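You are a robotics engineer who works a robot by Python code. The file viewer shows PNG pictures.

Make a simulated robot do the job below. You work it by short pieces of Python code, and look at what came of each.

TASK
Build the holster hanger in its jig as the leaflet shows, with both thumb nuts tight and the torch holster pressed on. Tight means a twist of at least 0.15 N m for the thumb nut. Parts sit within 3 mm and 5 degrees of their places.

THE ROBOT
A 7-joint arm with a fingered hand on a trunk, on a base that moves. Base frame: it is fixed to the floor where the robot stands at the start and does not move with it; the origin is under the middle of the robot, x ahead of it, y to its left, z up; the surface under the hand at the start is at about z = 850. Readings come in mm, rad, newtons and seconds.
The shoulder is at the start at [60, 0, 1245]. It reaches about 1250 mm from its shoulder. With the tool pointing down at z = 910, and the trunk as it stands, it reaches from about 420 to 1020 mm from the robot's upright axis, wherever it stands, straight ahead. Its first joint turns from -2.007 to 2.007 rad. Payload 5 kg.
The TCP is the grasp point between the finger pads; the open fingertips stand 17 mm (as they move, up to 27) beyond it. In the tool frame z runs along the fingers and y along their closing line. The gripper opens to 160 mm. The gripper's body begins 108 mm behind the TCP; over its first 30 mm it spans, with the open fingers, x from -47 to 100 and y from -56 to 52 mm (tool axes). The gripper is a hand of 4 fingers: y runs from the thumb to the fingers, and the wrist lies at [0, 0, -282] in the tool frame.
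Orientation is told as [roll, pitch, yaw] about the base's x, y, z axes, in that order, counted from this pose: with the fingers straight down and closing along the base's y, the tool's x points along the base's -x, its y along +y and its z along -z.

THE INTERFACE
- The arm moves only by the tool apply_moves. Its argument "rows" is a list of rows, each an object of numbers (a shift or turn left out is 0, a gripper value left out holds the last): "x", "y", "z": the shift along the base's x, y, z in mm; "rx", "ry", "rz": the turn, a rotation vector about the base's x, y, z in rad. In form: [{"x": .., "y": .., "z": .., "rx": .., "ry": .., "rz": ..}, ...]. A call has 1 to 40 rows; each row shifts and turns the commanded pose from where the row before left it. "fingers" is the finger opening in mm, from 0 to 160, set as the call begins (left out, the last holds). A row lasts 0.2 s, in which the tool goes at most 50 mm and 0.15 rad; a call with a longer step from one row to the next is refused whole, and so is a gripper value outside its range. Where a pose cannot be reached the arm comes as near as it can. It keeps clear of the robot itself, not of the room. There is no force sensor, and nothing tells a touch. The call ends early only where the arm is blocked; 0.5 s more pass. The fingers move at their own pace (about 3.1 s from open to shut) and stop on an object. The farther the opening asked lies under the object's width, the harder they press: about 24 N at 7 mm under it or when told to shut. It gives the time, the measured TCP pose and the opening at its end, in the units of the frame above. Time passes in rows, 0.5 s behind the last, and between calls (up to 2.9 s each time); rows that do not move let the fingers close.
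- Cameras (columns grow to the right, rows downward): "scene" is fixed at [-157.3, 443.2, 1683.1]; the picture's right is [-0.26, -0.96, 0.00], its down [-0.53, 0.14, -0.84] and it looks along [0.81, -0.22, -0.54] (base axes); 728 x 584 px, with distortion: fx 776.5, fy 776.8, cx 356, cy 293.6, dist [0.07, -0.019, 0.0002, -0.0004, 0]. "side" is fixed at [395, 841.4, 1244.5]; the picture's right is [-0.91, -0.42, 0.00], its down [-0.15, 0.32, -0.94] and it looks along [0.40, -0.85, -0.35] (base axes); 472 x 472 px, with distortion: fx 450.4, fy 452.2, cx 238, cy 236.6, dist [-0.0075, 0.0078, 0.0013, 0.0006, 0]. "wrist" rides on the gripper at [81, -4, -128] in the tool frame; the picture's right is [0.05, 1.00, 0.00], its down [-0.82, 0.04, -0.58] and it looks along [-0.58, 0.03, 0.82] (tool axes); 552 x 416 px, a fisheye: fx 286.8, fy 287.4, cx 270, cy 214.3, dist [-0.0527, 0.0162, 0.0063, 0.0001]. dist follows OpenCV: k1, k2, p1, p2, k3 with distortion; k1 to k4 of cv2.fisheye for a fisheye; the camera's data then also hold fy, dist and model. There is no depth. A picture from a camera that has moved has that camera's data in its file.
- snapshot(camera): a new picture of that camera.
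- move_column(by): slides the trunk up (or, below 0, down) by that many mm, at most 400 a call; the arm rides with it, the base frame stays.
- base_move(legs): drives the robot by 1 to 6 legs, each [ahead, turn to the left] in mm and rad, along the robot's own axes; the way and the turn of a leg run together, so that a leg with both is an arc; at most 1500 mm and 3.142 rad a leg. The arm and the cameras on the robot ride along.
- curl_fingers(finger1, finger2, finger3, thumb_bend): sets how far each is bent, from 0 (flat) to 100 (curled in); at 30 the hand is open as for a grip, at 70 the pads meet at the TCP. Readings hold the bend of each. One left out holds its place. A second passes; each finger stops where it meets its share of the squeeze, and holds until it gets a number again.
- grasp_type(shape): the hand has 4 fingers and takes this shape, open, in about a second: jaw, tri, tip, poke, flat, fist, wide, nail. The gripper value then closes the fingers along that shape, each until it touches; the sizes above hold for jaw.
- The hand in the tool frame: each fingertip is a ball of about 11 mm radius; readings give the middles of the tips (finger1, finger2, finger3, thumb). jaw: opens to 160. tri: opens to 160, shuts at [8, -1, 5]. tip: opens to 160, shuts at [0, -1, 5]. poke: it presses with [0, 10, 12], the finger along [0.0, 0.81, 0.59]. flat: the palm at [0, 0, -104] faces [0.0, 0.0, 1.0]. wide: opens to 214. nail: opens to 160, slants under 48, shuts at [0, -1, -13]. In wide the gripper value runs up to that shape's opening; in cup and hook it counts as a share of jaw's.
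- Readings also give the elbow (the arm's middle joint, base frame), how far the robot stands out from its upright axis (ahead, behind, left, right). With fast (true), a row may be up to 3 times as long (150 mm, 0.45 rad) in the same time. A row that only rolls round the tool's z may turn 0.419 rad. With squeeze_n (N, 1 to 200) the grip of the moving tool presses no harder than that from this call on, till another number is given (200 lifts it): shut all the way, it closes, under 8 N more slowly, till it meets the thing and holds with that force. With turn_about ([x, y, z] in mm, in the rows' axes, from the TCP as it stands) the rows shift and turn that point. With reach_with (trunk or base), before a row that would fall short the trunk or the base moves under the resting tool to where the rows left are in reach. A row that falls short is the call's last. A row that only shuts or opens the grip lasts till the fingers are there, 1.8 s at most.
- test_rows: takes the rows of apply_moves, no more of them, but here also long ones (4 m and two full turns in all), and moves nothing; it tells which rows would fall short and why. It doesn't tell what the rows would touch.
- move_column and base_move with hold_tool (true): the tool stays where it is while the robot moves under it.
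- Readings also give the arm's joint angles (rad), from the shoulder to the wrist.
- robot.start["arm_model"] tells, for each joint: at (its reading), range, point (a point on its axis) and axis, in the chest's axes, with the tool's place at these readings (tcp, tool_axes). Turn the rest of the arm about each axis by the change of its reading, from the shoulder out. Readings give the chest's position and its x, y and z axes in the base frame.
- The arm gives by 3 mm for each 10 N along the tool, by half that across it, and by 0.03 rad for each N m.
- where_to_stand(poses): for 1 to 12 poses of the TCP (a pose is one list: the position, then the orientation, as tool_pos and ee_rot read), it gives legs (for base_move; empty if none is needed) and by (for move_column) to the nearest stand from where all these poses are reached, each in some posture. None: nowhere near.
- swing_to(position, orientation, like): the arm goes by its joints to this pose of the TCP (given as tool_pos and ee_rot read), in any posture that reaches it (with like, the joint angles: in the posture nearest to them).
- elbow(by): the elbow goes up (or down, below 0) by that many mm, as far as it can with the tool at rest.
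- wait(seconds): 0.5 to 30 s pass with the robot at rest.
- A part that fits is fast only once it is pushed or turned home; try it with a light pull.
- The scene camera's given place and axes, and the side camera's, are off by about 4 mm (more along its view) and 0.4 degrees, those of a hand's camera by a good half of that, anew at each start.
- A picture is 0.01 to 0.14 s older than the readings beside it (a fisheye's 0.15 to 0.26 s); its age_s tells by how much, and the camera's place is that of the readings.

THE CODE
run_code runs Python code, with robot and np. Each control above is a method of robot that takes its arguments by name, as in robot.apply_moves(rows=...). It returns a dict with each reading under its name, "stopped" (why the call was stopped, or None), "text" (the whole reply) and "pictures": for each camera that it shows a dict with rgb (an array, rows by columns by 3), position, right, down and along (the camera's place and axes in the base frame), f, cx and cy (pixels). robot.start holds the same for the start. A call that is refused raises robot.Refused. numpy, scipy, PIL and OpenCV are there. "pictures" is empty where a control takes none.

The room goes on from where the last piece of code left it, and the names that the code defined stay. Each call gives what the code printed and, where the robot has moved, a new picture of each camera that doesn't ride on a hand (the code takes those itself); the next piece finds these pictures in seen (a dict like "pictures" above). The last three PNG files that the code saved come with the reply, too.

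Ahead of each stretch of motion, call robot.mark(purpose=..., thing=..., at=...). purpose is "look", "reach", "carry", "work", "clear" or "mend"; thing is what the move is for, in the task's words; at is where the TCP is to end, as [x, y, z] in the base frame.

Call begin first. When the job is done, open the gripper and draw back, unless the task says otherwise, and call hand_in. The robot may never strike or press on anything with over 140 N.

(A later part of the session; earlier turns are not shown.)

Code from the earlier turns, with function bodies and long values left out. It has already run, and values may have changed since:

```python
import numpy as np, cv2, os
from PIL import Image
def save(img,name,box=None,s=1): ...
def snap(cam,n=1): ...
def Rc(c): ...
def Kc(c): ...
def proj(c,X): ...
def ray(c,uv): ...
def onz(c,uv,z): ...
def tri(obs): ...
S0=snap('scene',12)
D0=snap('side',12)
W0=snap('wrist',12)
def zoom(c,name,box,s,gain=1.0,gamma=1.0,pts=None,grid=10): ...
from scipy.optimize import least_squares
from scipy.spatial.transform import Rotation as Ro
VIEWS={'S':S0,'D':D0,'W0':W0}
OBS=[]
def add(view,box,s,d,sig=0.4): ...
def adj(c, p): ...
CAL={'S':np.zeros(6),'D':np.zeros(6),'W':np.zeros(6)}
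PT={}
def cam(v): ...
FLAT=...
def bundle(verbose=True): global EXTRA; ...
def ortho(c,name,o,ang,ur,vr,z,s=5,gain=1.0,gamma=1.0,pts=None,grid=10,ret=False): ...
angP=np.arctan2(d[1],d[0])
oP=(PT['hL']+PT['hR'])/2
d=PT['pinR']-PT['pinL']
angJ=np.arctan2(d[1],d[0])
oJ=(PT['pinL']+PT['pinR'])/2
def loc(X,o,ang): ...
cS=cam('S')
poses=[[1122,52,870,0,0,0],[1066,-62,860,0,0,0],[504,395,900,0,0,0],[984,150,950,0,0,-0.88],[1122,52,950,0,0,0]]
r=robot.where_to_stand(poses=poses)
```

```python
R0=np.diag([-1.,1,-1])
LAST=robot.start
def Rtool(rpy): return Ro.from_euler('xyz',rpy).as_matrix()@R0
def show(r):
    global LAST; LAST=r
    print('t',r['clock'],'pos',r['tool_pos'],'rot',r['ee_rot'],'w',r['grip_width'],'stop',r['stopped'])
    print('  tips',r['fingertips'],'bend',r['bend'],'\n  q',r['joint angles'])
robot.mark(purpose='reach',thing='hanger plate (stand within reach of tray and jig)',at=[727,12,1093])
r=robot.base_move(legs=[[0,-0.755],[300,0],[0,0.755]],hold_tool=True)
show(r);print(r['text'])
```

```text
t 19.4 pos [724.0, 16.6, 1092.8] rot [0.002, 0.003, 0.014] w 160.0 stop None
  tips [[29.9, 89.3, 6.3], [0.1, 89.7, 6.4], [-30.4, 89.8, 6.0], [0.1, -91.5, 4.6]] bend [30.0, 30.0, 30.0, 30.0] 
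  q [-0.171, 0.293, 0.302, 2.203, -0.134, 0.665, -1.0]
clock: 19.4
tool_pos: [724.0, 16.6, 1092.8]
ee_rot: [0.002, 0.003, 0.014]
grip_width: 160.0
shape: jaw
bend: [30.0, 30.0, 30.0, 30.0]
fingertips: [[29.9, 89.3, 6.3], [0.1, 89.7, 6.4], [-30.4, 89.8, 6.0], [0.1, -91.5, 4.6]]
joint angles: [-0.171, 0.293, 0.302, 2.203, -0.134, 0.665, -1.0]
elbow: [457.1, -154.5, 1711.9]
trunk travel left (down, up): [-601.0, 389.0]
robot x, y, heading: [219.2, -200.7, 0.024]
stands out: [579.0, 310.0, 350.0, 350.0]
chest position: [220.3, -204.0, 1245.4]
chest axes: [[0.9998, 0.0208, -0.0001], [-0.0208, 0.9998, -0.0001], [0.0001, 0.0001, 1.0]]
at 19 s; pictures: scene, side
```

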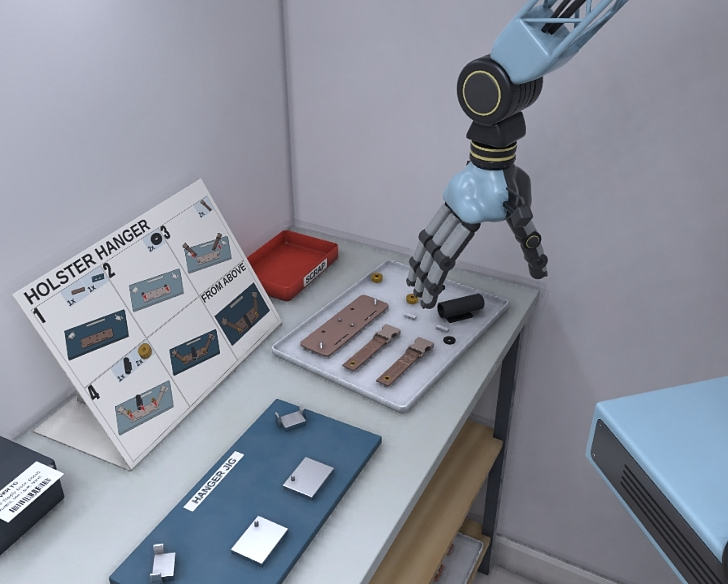

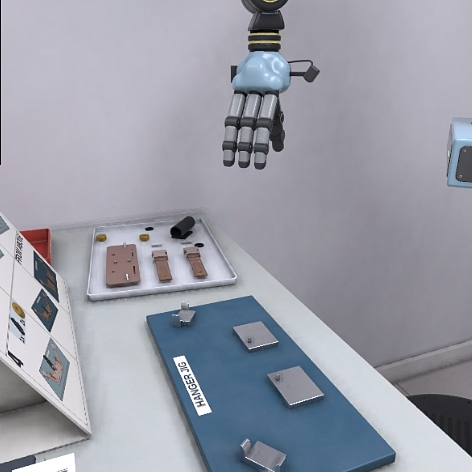

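```python
from scipy.interpolate import CubicSpline
from scipy.spatial.transform import Slerp
CMD={'p':np.array(LAST['tool_pos'],float),'R':Ro.from_euler('xyz',LAST['ee_rot'])}
def sync():
    CMD['p']=np.array(LAST['tool_pos'],float);CMD['R']=Ro.from_euler('xyz',LAST['ee_rot'])
def yawR(y): return Ro.from_euler('z',y)
def plan(pts,R1=None,vmax=45,wmax=0.13,blend=35,rot_span=(0,1),dyaw=None,nmin=1):
    P=[CMD['p'].copy()]+[np.array(p,float) for p in pts]
    path=[P[0]]
    for i in range(1,len(P)-1):
        a,b,c=P[i-1],P[i],P[i+1]
        la,lc=np.linalg.norm(b-a),np.linalg.norm(c-b)
        if la<1e-6 or lc<1e-6: continue
        ra=min(blend,la*(0.9 if i==1 else .5));rc=min(blend,lc*(0.9 if i==len(P)-2 else .5))
        p0=b+(a-b)/la*ra;p2=b+(c-b)/lc*rc
        for t in np.linspace(0,1,12): path.append((1-t)**2*p0+2*t*(1-t)*b+t*t*p2)
    path.append(P[-1]);path=np.array(path)
    s=np.r_[0,np.cumsum(np.linalg.norm(np.diff(path,axis=0),axis=1))]
    if dyaw is not None: rv=np.array([0,0,dyaw])
    elif R1 is not None: rv=(R1*CMD['R'].inv()).as_rotvec()
    else: rv=np.zeros(3)
    for n in range(nmin,41):
        w=np.minimum(1,np.minimum(np.arange(1,n+1),np.arange(n,0,-1))/3.0) if n>2 else np.ones(n)
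        f=np.r_[0,np.cumsum(w)]/w.sum()
        Q=np.stack([np.interp(f*s[-1],s,path[:,k]) for k in range(3)],1) if s[-1]>1e-9 else np.tile(P[0],(n+1,1))
        g=np.clip((f-rot_span[0])/(rot_span[1]-rot_span[0]),0,1)
        dQ=np.diff(Q,axis=0);dg=np.diff(g)
        if np.linalg.norm(dQ,axis=1).max()<=vmax and dg.max()*np.linalg.norm(rv)<=wmax: break
    else: raise Exception('too long')
    return [dict(x=float(d[0]),y=float(d[1]),z=float(d[2]),rx=float(rv[0]*e),ry=float(rv[1]*e),rz=float(rv[2]*e)) for d,e in zip(dQ,dg)]
def run(rows,quiet=False,**kw):
    r=robot.apply_moves(rows=rows,**kw)
    for w in rows:
        CMD['p']=CMD['p']+np.array([w.get(k,0) for k in 'xyz']);CMD['R']=Ro.from_rotvec([w.get(k,0) for k in('rx','ry','rz')])*CMD['R']
    global LAST;LAST=r
    if not quiet:
        show(r);print('  cmd',CMD['p'].round(1),CMD['R'].as_euler('xyz').round(3),'err',(np.array(r['tool_pos'])-CMD['p']).round(1))
    if r['stopped']: print('STOPPED',r['text'])
    return r
def go(pts,R1=None,fingers=None,squeeze_n=None,quiet=False,**kw):
    k={}
    if fingers is not None:k['fingers']=fingers
    if squeeze_n is not None:k['squeeze_n']=squeeze_n
    return run(plan(pts,R1,**kw),quiet=quiet,**k)
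def glob(l,o,ang): return np.array([o[0]+l[0]*np.cos(ang)-l[1]*np.sin(ang),o[1]+l[0]*np.sin(ang)+l[1]*np.cos(ang),l[2]])
POSE={}
def look(name,n=8):
    c=snap('wrist',n);c.pop('all');VIEWS[name]=c;POSE[name]=LAST;return c
tgt=glob([0,-18,950],oP,angP)
rows=plan([tgt+[-20,-10,70],tgt],yawR(angP),blend=70)
print(len(rows),robot.test_rows(rows=rows)['text'])
robot.mark(purpose='reach',thing='hanger plate',at=glob([0,-18,879],oP,angP).tolist())
r=run(rows,fingers=76)
print(r['pictures'].keys())
c=look('W1');zoom(c,'a.png',(0,0,552,416),2.8,grid=20)
```

```text
10 every row is in reach
fingertips at the last pose, as now bent (base frame): [[1031.0, 234.0, 944.0], [1050.0, 211.0, 944.0], [1069.0, 188.0, 944.0], [910.0, 96.0, 946.0]]
t 21.8 pos [980.5, 154.3, 947.9] rot [-0.003, 0.002, -0.88] w 76.0 stop None
  tips [[29.9, 47.7, 6.1], [0.5, 47.7, 5.8], [-29.6, 48.4, 5.6], [-0.1, -51.2, 3.5]] bend [51.0, 51.0, 51.0, 51.0] 
  q [-0.421, 0.915, 0.047, 1.412, -0.051, 0.817, -0.185]
  cmd [981.5 153.6 950. ] [ 0.     0.    -0.882] err [-1.   0.7 -2.1]
dict_keys([])
at 22 s; pictures: scene, side, a.png
```

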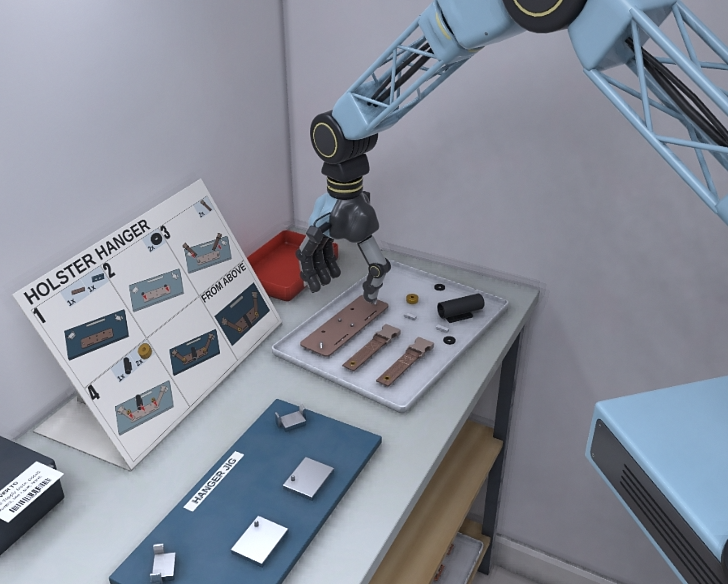

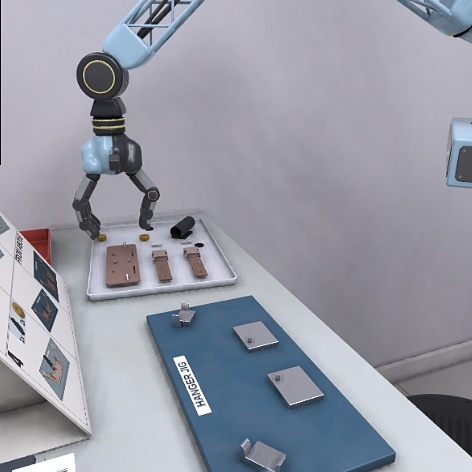

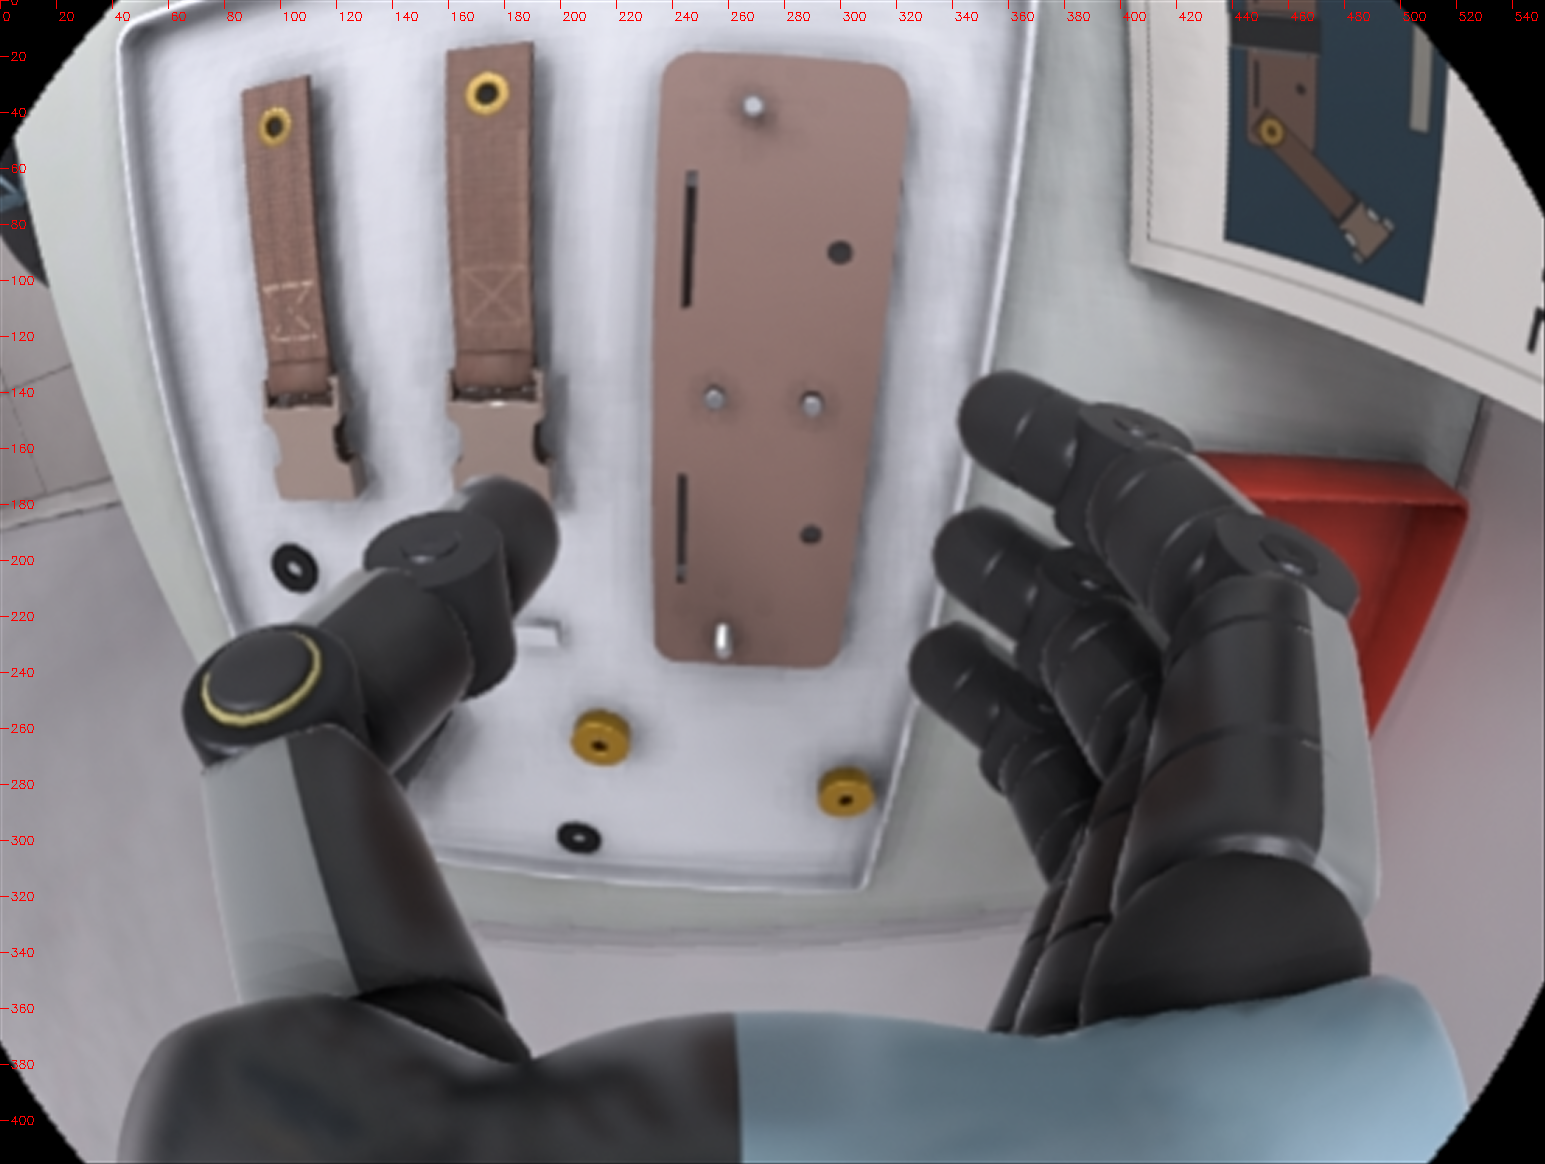

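```python
add('W1',(0,0),2.8,dict(hL=(840,252),hR=(811,535),sn1=(812,403),sn2=(715,398),stL=(753,107),stR=(723,640),e1=(487,93),e2=(275,126),w1=(295,568),w2=(579,837),n1=(599,745),n2=(845,800),s1a=(534,42),s1b=(446,49),s2a=(310,75),s2b=(242,90)))
rr=bundle()
for k in ['hL','hR','stL','stR','e1','e2','w1','w2','n1','n2','pinL','pinR','pLA','jB']: print(k,PT[k].round(1))
def tips(r):
    R=Rtool(r['ee_rot']); return np.array(r['tool_pos'])+np.array(r['fingertips'])@R.T
def circ(X,rad,n=24,c=None):
    v=X-c['position'];v/=np.linalg.norm(v);a=np.cross(v,[0.1,0.2,1]);a/=np.linalg.norm(a);b=np.cross(v,a)
    t=np.linspace(0,2*np.pi,n,endpoint=False);return X+rad*(np.outer(np.cos(t),a)+np.outer(np.sin(t),b))
def hcirc(X,rad,n=24):
    t=np.linspace(0,2*np.pi,n,endpoint=False);return np.asarray(X)+rad*np.c_[np.cos(t),np.sin(t),0*t]
c=cam('W1');T=tips(LAST)
zoom(c,'a.png',(140,110,420,280),5.5,gamma=0.6,pts=np.vstack([proj(c,circ(t,11,c=c)) for t in T]))
D1=snap('side',4);c=cam(D1)
zoom(c,'b.png',(60,160,190,310),9,gamma=0.7,pts=np.vstack([proj(c,circ(t,11,n=12,c=c)) for t in T[[0,3]]]))
d=PT['stR']-PT['stL']; angP=np.arctan2(d[1],d[0]); oP=(PT['hL']+PT['hR'])/2
ortho(cam('W1'),'c.png',oP,angP,(-140,260),(-230,70),oP[2],s=4)
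```

```text
S [-0.594  0.572 -2.679] [ 0.166 -0.015  0.019]
D [-1.512  0.396  2.564] [-0.143  0.349  0.103]
W [ 0.613 -0.312 -1.224] [ 0.003  0.043 -0.488]
S rms 0.15 {} None
D rms 0.17 {} None
W0 rms 0.19 {} [-0.006 -0.141  0.092  0.001  0.    -0.   ]
W1 rms 0.13 {} [ 0.035  0.125 -0.115 -0.001  0.    -0.001]
hL [966.8 200.6 859.7]
hR [1024.1  130.7  859.7]
stL [921.5 214.7 864.1]
stR [1029.    83.6  865.2]
e1 [862.2 173.1 859.6]
e2 [808.2 128.5 859.6]
w1 [891.8 -15.5 851.2]
w2 [1065.   -61.4  851.2]
n1 [1029.7    8.8  862.4]
n2 [1122.8   52.8  862.4]
pinL [550.1 387.5 872.8]
pinR [615.9 325.6 872.9]
pLA [566.4 383.1 869.8]
jB [674.7 178.3 862.1]
at 22 s; pictures: a.png, b.png, c.png
```

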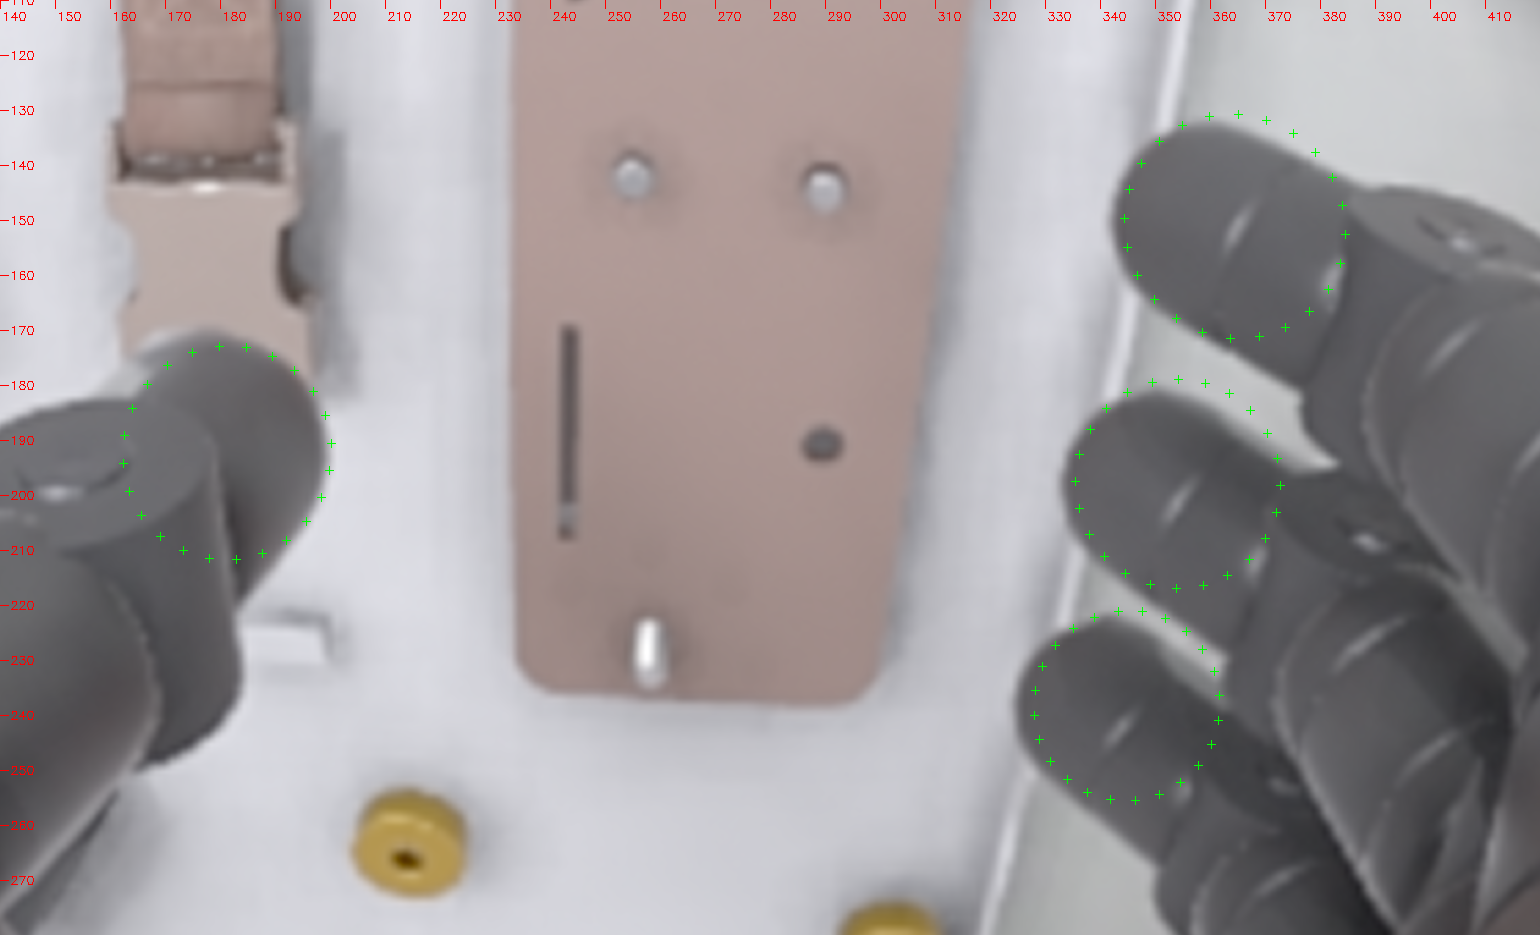

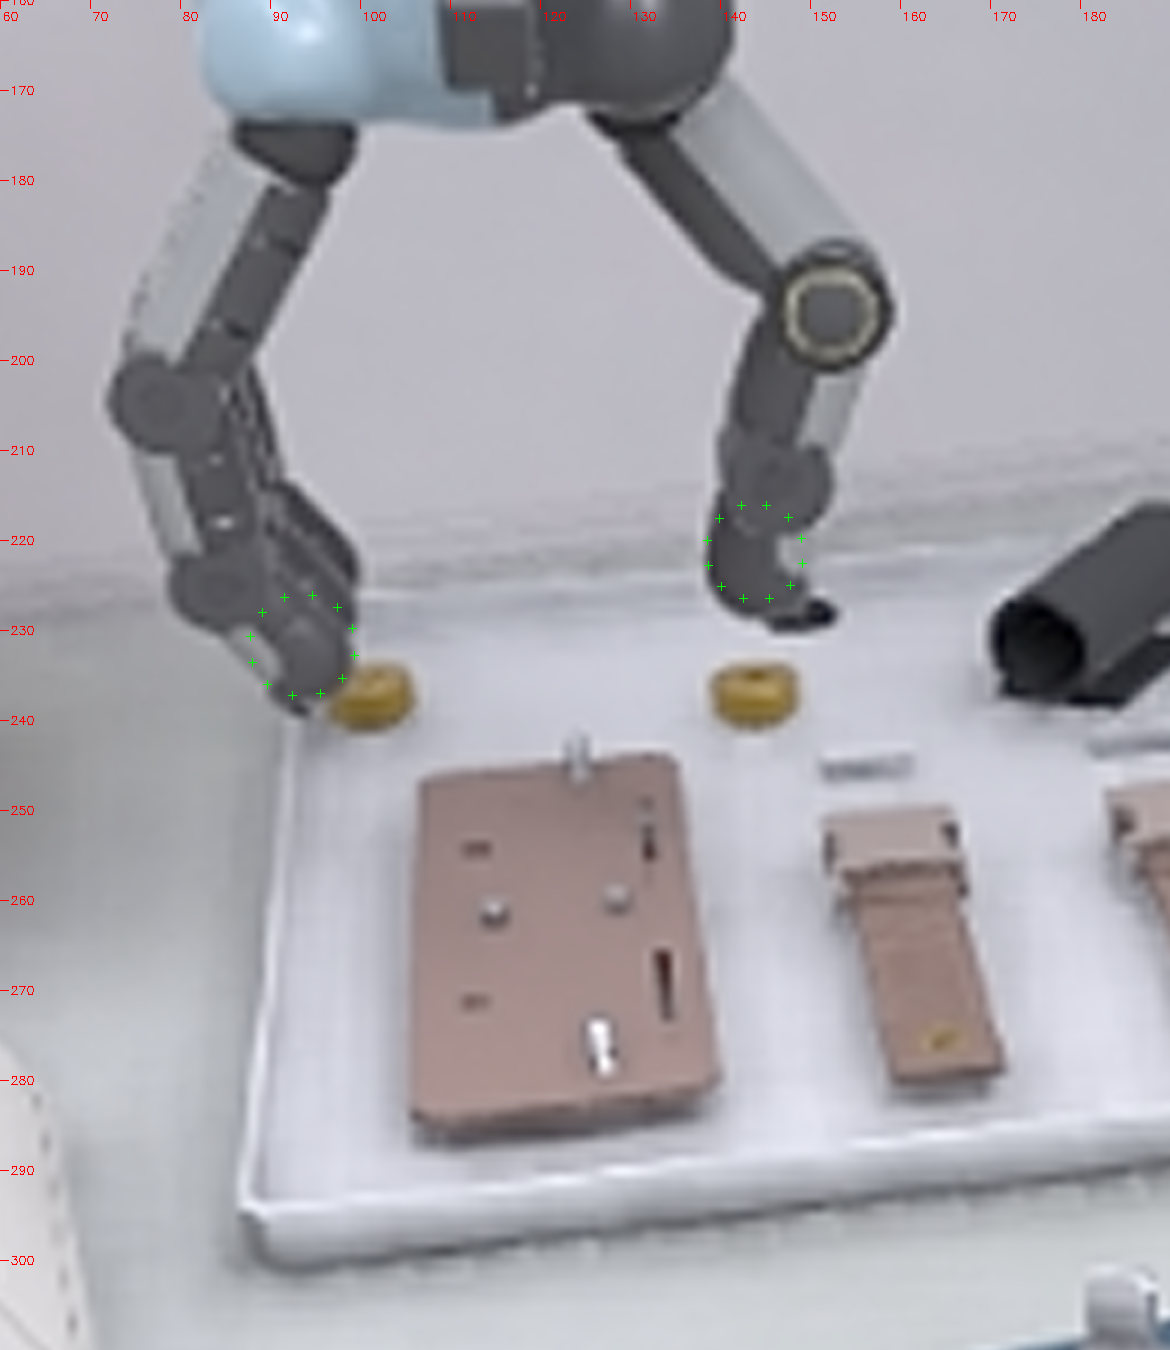

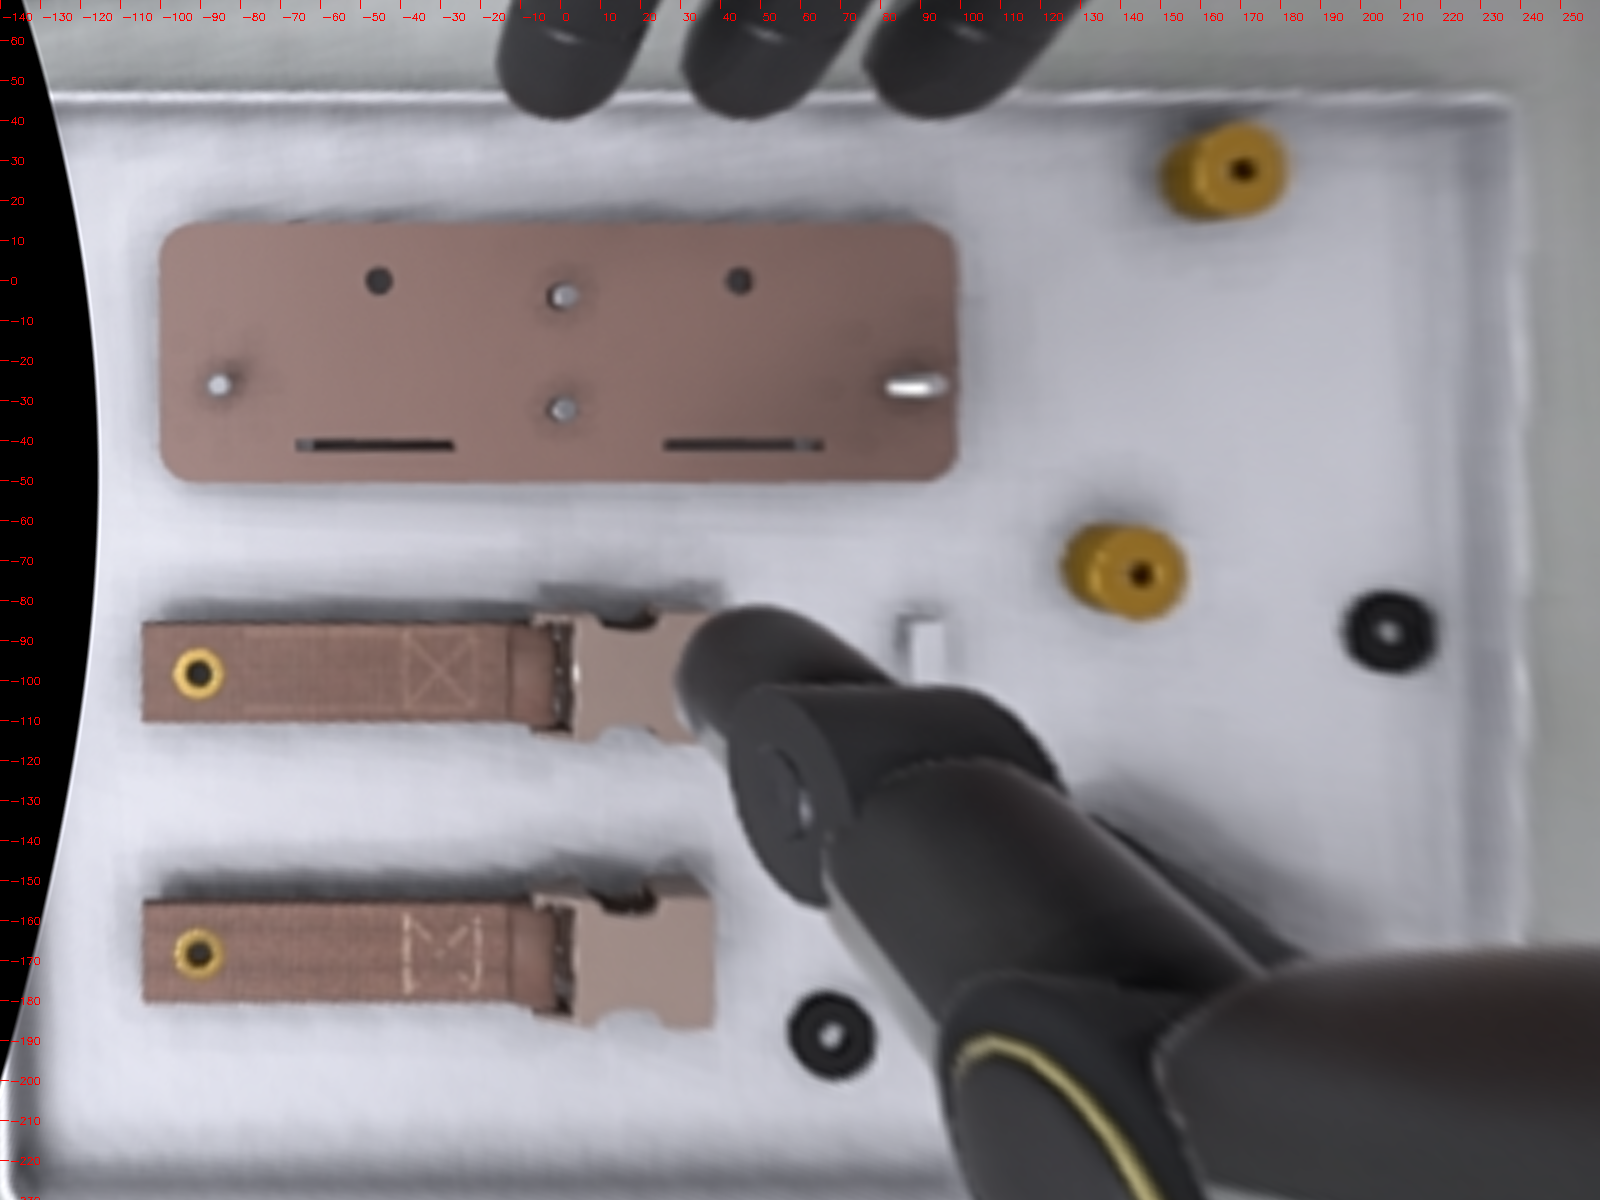

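```python
from scipy.ndimage import map_coordinates
def gray(c): return c['rgb'].mean(2)
def edge_rad(img,ctr,angs,r0,r1,sign=1):
    out=[]
    rs=np.arange(r0,r1,0.1)
    for a in angs:
        u=ctr[0]+rs*np.cos(a);v=ctr[1]+rs*np.sin(a)
        p=map_coordinates(img,[v,u],order=3,mode='nearest');g=sign*np.gradient(p)
        i=np.argmax(g); 
        if 2<i<len(rs)-3: out.append([u[i],v[i]])
    return np.array(out)
def fitball(c,ctr,a0,a1,r0,r1):
    e=edge_rad(gray(c),ctr,np.radians(np.linspace(a0,a1,30)),r0,r1)
    v=ray(c,e)
    def f(x): return (np.arccos(v@ray(c,x[:2])[0])-x[2])*287
    s=least_squares(f,[ctr[0],ctr[1],0.07],loss='soft_l1',f_scale=.3)
    return s.x,np.abs(s.fun).mean(),e
c=cam('W1');T=tips(POSE['W1']);E=[]
for i,(a0,a1) in enumerate([(125,285),(125,285),(125,285),(-110,35)]):
    p=proj(c,T[i])[0]
    x,e,pts=fitball(c,p+[-2,0],a0,a1,13,25);E.append(pts)
    print(i,p.round(1),x[:2].round(1),'R',(np.sin(x[2])*np.linalg.norm(T[i]-c['position'])).round(2),e.round(2))
zoom(c,'a.png',(140,110,420,280),5.5,gamma=0.6,pts=np.vstack(E))
```

```text
0 [364.5 151. ] [360.5 151. ] R 10.06 0.11
1 [354.2 197.8] [350.3 198.8] R 10.23 0.18
2 [344.9 238.2] [340.7 238.8] R 10.47 0.28
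3 [181.2 192.3] [177.7 192.8] R 12.55 0.16
at 22 s; pictures: a.png
```

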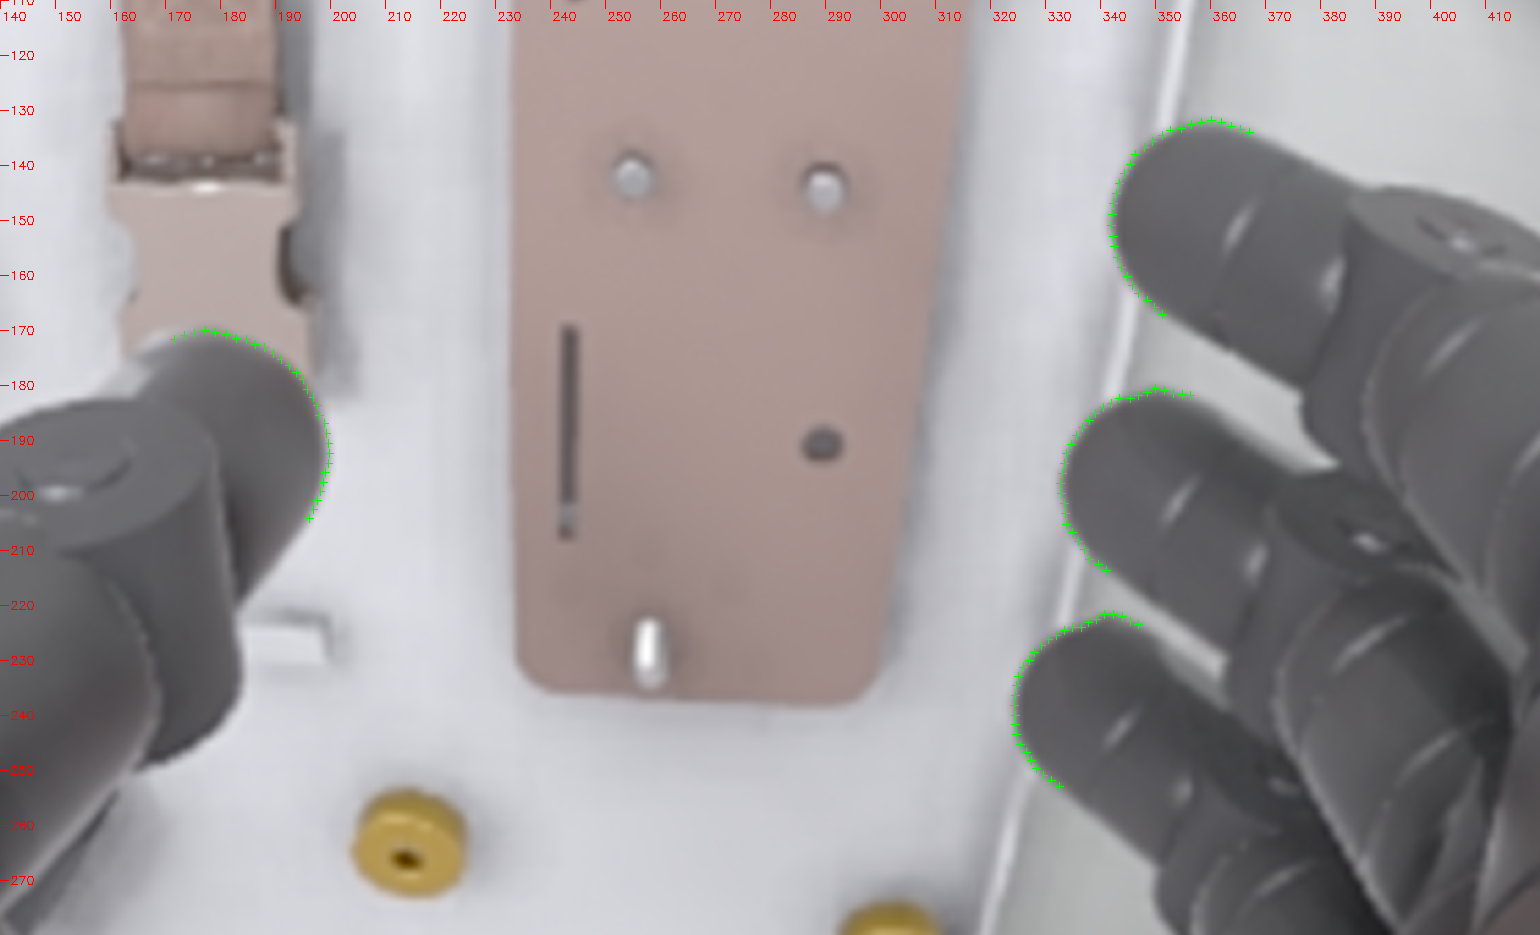

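```python
KNOWN=[]
for i,uv in enumerate([(360.5,151.0),(350.3,198.8),(340.7,238.8),(177.7,192.8)]): KNOWN.append(('W1',T[i],np.array(uv),0.7))
def bundle(verbose=True):
    from collections import Counter
    from scipy.sparse import lil_matrix
    cnt=Counter(o[1] for o in OBS); names=sorted(n for n in cnt if cnt[n]>1)
    obs=[o for o in OBS if cnt[o[1]]>1]
    X0=[tri([(cam(o[0]),o[2]) for o in obs if o[1]==n])[0] for n in names]
    wv=[v for v in VIEWS if v[0]=='W' and any(o[0]==v for o in obs)]
    idx={n:i for i,n in enumerate(names)}
    byv={v:[o for o in obs if o[0]==v] for v in VIEWS}
    pre={v:([idx[o[1]] for o in oo],np.array([o[2] for o in oo]),np.array([o[3] for o in oo])[:,None]) for v,oo in byv.items() if oo}
    def un(x):
        C={'S':x[0:6],'D':x[6:12],'W':x[12:18]}; E=x[18:18+6*len(wv)].reshape(-1,6); X=x[18+6*len(wv):].reshape(-1,3); return C,E,X
    def res(x,raw=False):
        C,E,X=un(x); r=[];rr={}
        for v,(ii,uv,sg) in pre.items():
            p=C[v[0]]+(E[wv.index(v)] if v[0]=='W' else 0)
            e=proj(adj(VIEWS[v],p),X[ii])-uv
            if raw: rr[v]=dict(zip([o[1] for o in byv[v]],e))
            r.append((e/sg).ravel())
        kk=[]
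        for v,Xk,uv,sg in KNOWN:
            e=proj(adj(VIEWS[v],C[v[0]]),Xk)[0]-uv; r.append(e/sg);kk.append(e)
        if raw: rr['known']=dict(enumerate(kk)); return rr
        for k,m in (('S',1),('D',1),('W',.6)):
            r.append(C[k]/(m*np.array([2.5,2.5,4,.0045,.0045,.0045])))
        r.append((E/np.array([.35,.35,.35,.0015,.0015,.0015])).ravel())
        for g in FLAT:
            z=np.array([X[idx[n],2] for n in g if n in idx])
            if len(z)>1: r.append((z-z.mean())/0.2)
        return np.concatenate(r)
    x0=np.r_[CAL['S'],CAL['D'],CAL['W'],np.zeros(6*len(wv)),np.ravel(X0)]
    s=least_squares(res,x0,x_scale='jac',loss='soft_l1',f_scale=2,max_nfev=25)
    C,E,X=un(s.x); CAL.update(C); PT.update(dict(zip(names,X)))
    global EXTRA; EXTRA=dict(zip(wv,E))
    rr=res(s.x,True)
    if verbose:
        for k in C: print(k,C[k][:3],np.degrees(C[k][3:]))
        for v in rr: print(v,'rms',np.sqrt(np.mean(np.square(list(rr[v].values())))).round(2),{k:e.round(1).tolist() for k,e in rr[v].items() if np.abs(e).max()>0.8}, EXTRA.get(v))
    return rr
def camx(v): return adj(VIEWS[v],CAL['W']+EXTRA.get(v,0))
rr=bundle()
for k in ['hL','hR','stL','stR','e1','e2','w1','w2','n1','n2','pinL','pinR','pLA','jB']: print(k,PT[k].round(1))
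c=cam(D1)
zoom(c,'b.png',(70,200,170,250),16,gamma=0.7,pts=np.vstack([proj(c,circ(T[0],10.2,n=16,c=c)),proj(c,circ(T[3],12.5,n=16,c=c))]))
```

```text
S [-1.536  1.114 -4.244] [ 0.191 -0.054  0.057]
D [-2.263  0.812  0.25 ] [-0.163  0.318  0.135]
W [ 2.854 -0.735 -1.747] [-0.04   0.021 -0.468]
S rms 0.16 {} None
D rms 0.18 {} None
W0 rms 0.19 {} [-0.167  0.037  0.195 -0.    -0.001 -0.   ]
W1 rms 0.12 {} [-0.048 -0.058 -0.237 -0.    -0.    -0.001]
known rms 0.37 {} None
hL [967.8 202.5 859.3]
hR [1025.3  132.4  859.3]
stL [922.5 216.6 863.8]
stR [1030.2   85.2  864.8]
e1 [863.  174.9 859.2]
e2 [808.8 130.3 859.3]
w1 [892.6 -14.1 850.8]
w2 [1066.3  -60.3  850.8]
n1 [1030.9   10.2  862. ]
n2 [1124.3   54.3  862. ]
pinL [550.3 389.5 872.5]
pinR [616.3 327.5 872.6]
pLA [566.7 385.1 869.5]
jB [675.  180.2 861.8]
at 22 s; pictures: b.png
```

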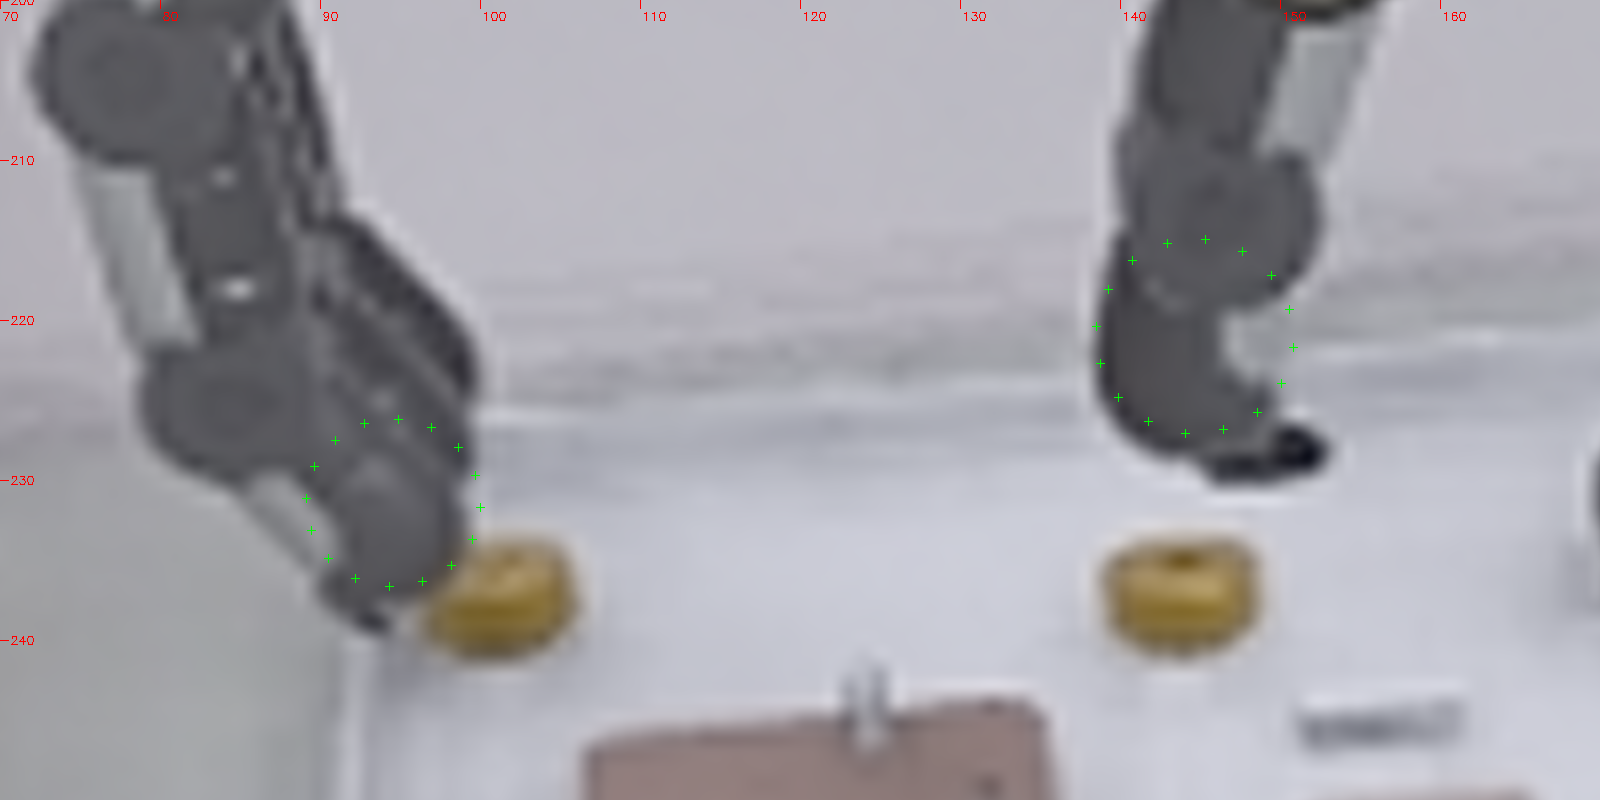

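```python
def fitball2(c,X,R,a0,a1,dr=3):
    p=proj(c,X)[0]; rp=c['f']*R/np.linalg.norm(X-c['position']); al=np.arcsin(R/np.linalg.norm(X-c['position']))
    ctr=p.copy()
    for it in range(2):
        e=edge_rad(gray(c),ctr,np.radians(np.linspace(a0,a1,24)),max(rp-dr,1),rp+dr)
        v=ray(c,e)
        s=least_squares(lambda x:(np.arccos(v@ray(c,x)[0])-al)*c['f'],ctr,loss='soft_l1',f_scale=.2);ctr=s.x
    return p,ctr,np.abs(s.fun).mean(),e
T0=tips(robot.start)
S1=snap('scene',4)
jobs=[('D',D1,T[3],12.5,95,200),('D',D0,T0[3],12.5,0,180),('S',S0,T0[3],12.5,70,180),('S',S0,T0[0],10.2,-10,90),('D',D0,T0[0],10.2,0,180),('D',D0,T0[1],10.2,0,180),('D',D0,T0[2],10.2,0,180),('W0',W0,T0[3],12.5,-150,10),('W0',W0,T0[0],10.2,150,290),('W0',W0,T0[1],10.2,170,280)]
outs=[]
for v,cc,X,R,a0,a1 in jobs:
    p,ctr,e,pts=fitball2(cam(cc),X,R,a0,a1);print(v,p.round(1),ctr.round(1),(ctr-p).round(1),e.round(2));outs.append((v,X,ctr,pts))
zoom(S0,'a.png',(400,240,570,320),9,gamma=0.7,pts=np.vstack([o[3] for o in outs if o[0]=='S']))
zoom(D0,'b.png',(210,125,300,180),14,gamma=0.7,pts=np.vstack([o[3] for o in outs if o[0]=='D']))
```

```text
D [144.7 221. ] [144.5 222.8] [-0.2  1.8] 0.07
D [278.  143.2] [277.9 144.6] [-0.1  1.4] 0.1
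S [540.8 267.6] [540.9 269. ] [0.1 1.3] 0.07
S [432.1 296.9] [431.3 298.8] [-0.8  2. ] 0.19
D [258.6 160.4] [258.2 162.7] [-0.4  2.4] 0.16
D [243.7 159.3] [242.6 161.2] [-1.1  1.8] 0.24
D [228.4 157.3] [227.7 159.8] [-0.7  2.5] 0.18
W0 [116. 191.] [117.7 190.3] [ 1.7 -0.8] 0.33
W0 [423.3 161.5] [426.7 160.1] [ 3.3 -1.4] 0.16
W0 [408.9 203.1] [412.7 203.3] [3.8 0.2] 0.15
at 22 s; pictures: a.png, b.png
```

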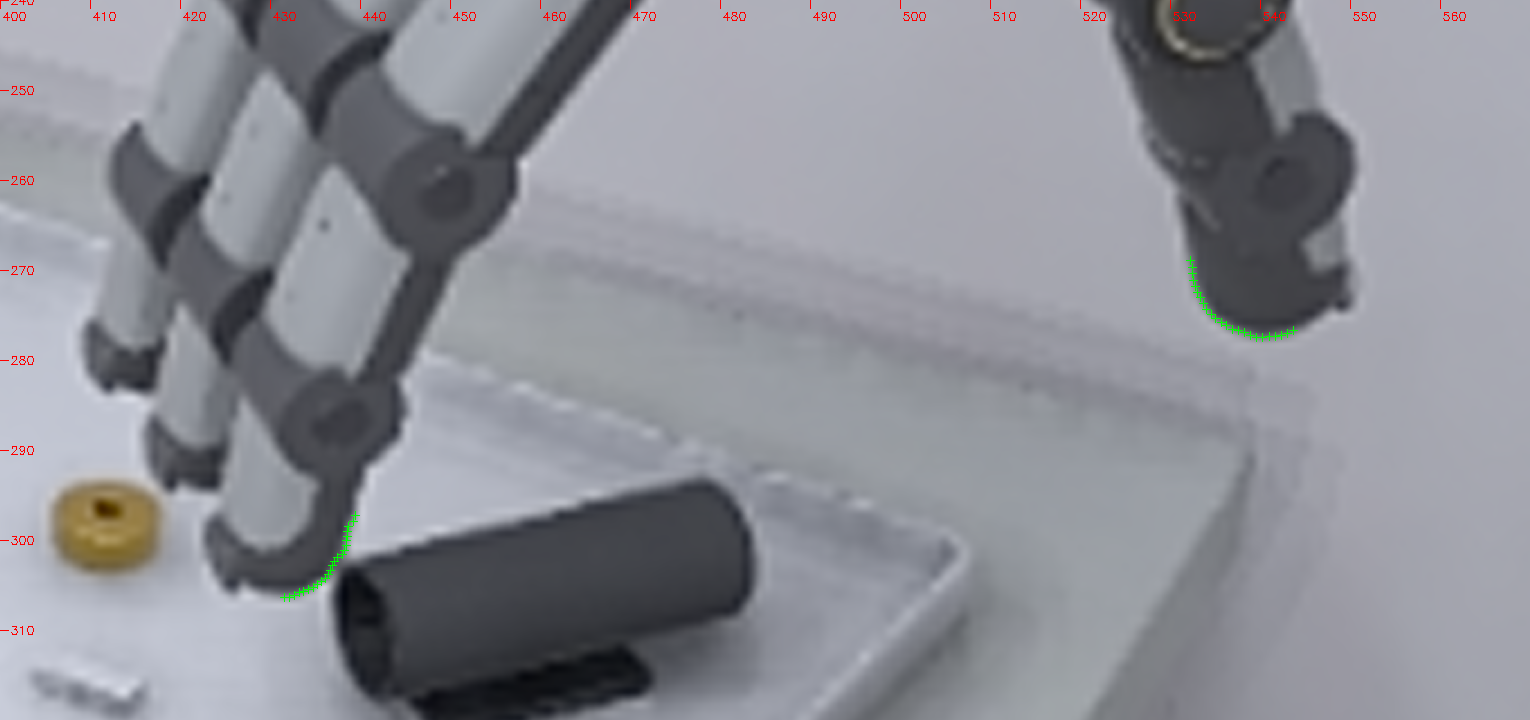

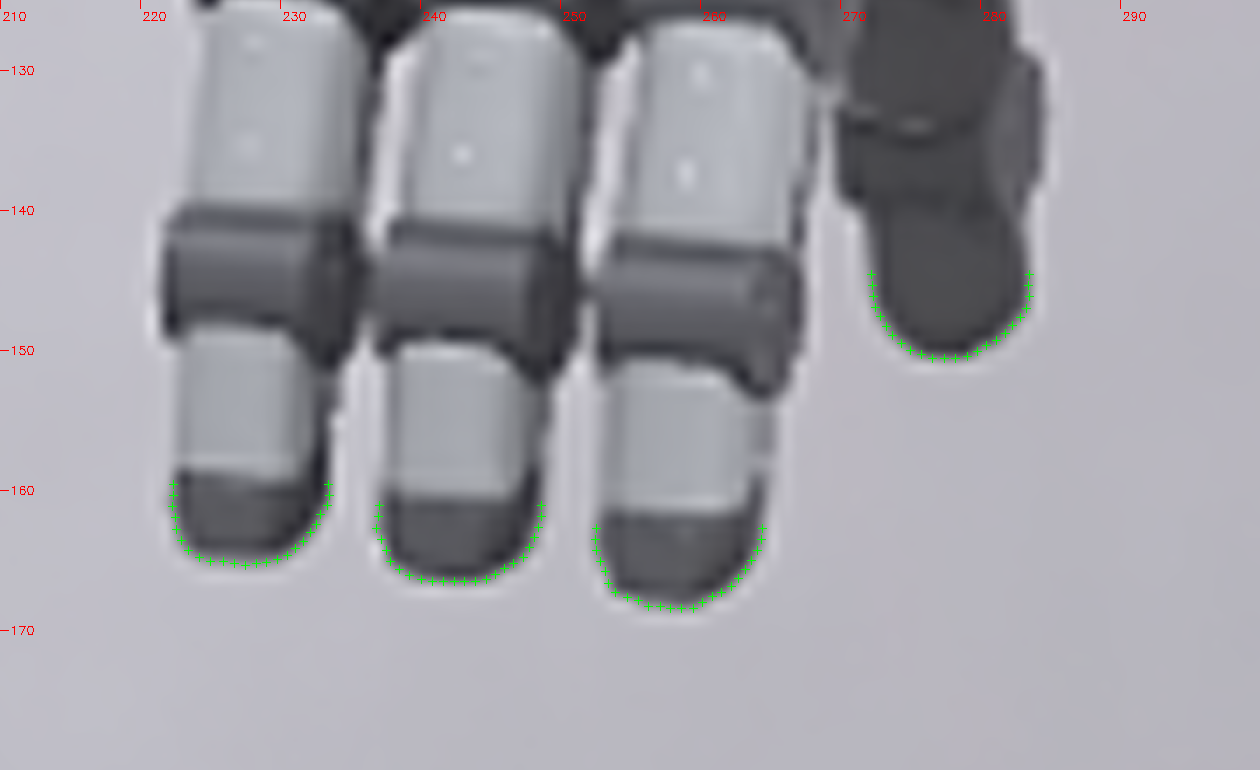

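```python
def camintool(c,r):
    R=Rtool(r['ee_rot']);return (c['position']-np.array(r['tool_pos']))@R,Rc(c)@R
for c,r in ((W0,robot.start),(robot.start['pictures']['wrist'],robot.start),(VIEWS['W1'],POSE['W1'])):
    p,R=camintool(c,r);print(c['position'],p,'\n',R)
s=robot.snapshot(camera='wrist');print(s['text'],s['taken'],s['pictures']['wrist']['position'])
print(open('now.json').read()[:1500])
```

```text
[ 645.1    7.8 1221.9] [  81.824   -4.053 -128.522] 
 [[ 0.051  0.999  0.001]
 [-0.815  0.042 -0.578]
 [-0.578  0.029  0.816]]
[ 645.1    7.8 1221.9] [  81.824   -4.053 -128.522] 
 [[ 0.051  0.999  0.001]
 [-0.815  0.042 -0.578]
 [-0.578  0.029  0.816]]
[ 924.7  213.3 1077.7] [  81.286   -5.804 -129.621] 
 [[ 0.049  0.999 -0.001]
 [-0.815  0.039 -0.577]
 [-0.577  0.029  0.816]]
taken  [ 924.7  213.3 1077.7]
{"scene": "pics/053_scene", "side": "pics/053_side"}
at 22 s; pictures: none, as the robot has not moved
```

```python
for i in range(2):
    r=robot.wait(seconds=0.5);show(r)
    c=snap('wrist',1);p,R=camintool(c,r);print(c['position'],p,R[2])
```

```text
t 22.3 pos [980.5, 154.3, 948.1] rot [-0.001, 0.0, -0.879] w 76.0 stop None
  tips [[29.9, 47.7, 6.1], [0.5, 47.7, 5.8], [-29.6, 48.4, 5.6], [-0.1, -51.2, 3.5]] bend [51.0, 51.0, 51.0, 51.0] 
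  q [-0.421, 0.913, 0.047, 1.415, -0.051, 0.813, -0.187]
[ 925.5  213.2 1077.6] [  80.445   -4.911 -129.495] [-0.577  0.029  0.816]
t 22.8 pos [980.4, 154.2, 948.1] rot [-0.001, 0.0, -0.879] w 76.0 stop None
  tips [[29.9, 47.7, 6.1], [0.5, 47.7, 5.8], [-29.6, 48.4, 5.6], [-0.1, -51.2, 3.5]] bend [51.0, 51.0, 51.0, 51.0] 
  q [-0.419, 0.913, 0.047, 1.415, -0.051, 0.813, -0.187]
[ 925.5  213.2 1077.6] [  80.458   -4.771 -129.495] [-0.577  0.029  0.816]
at 23 s; pictures: scene, side
```

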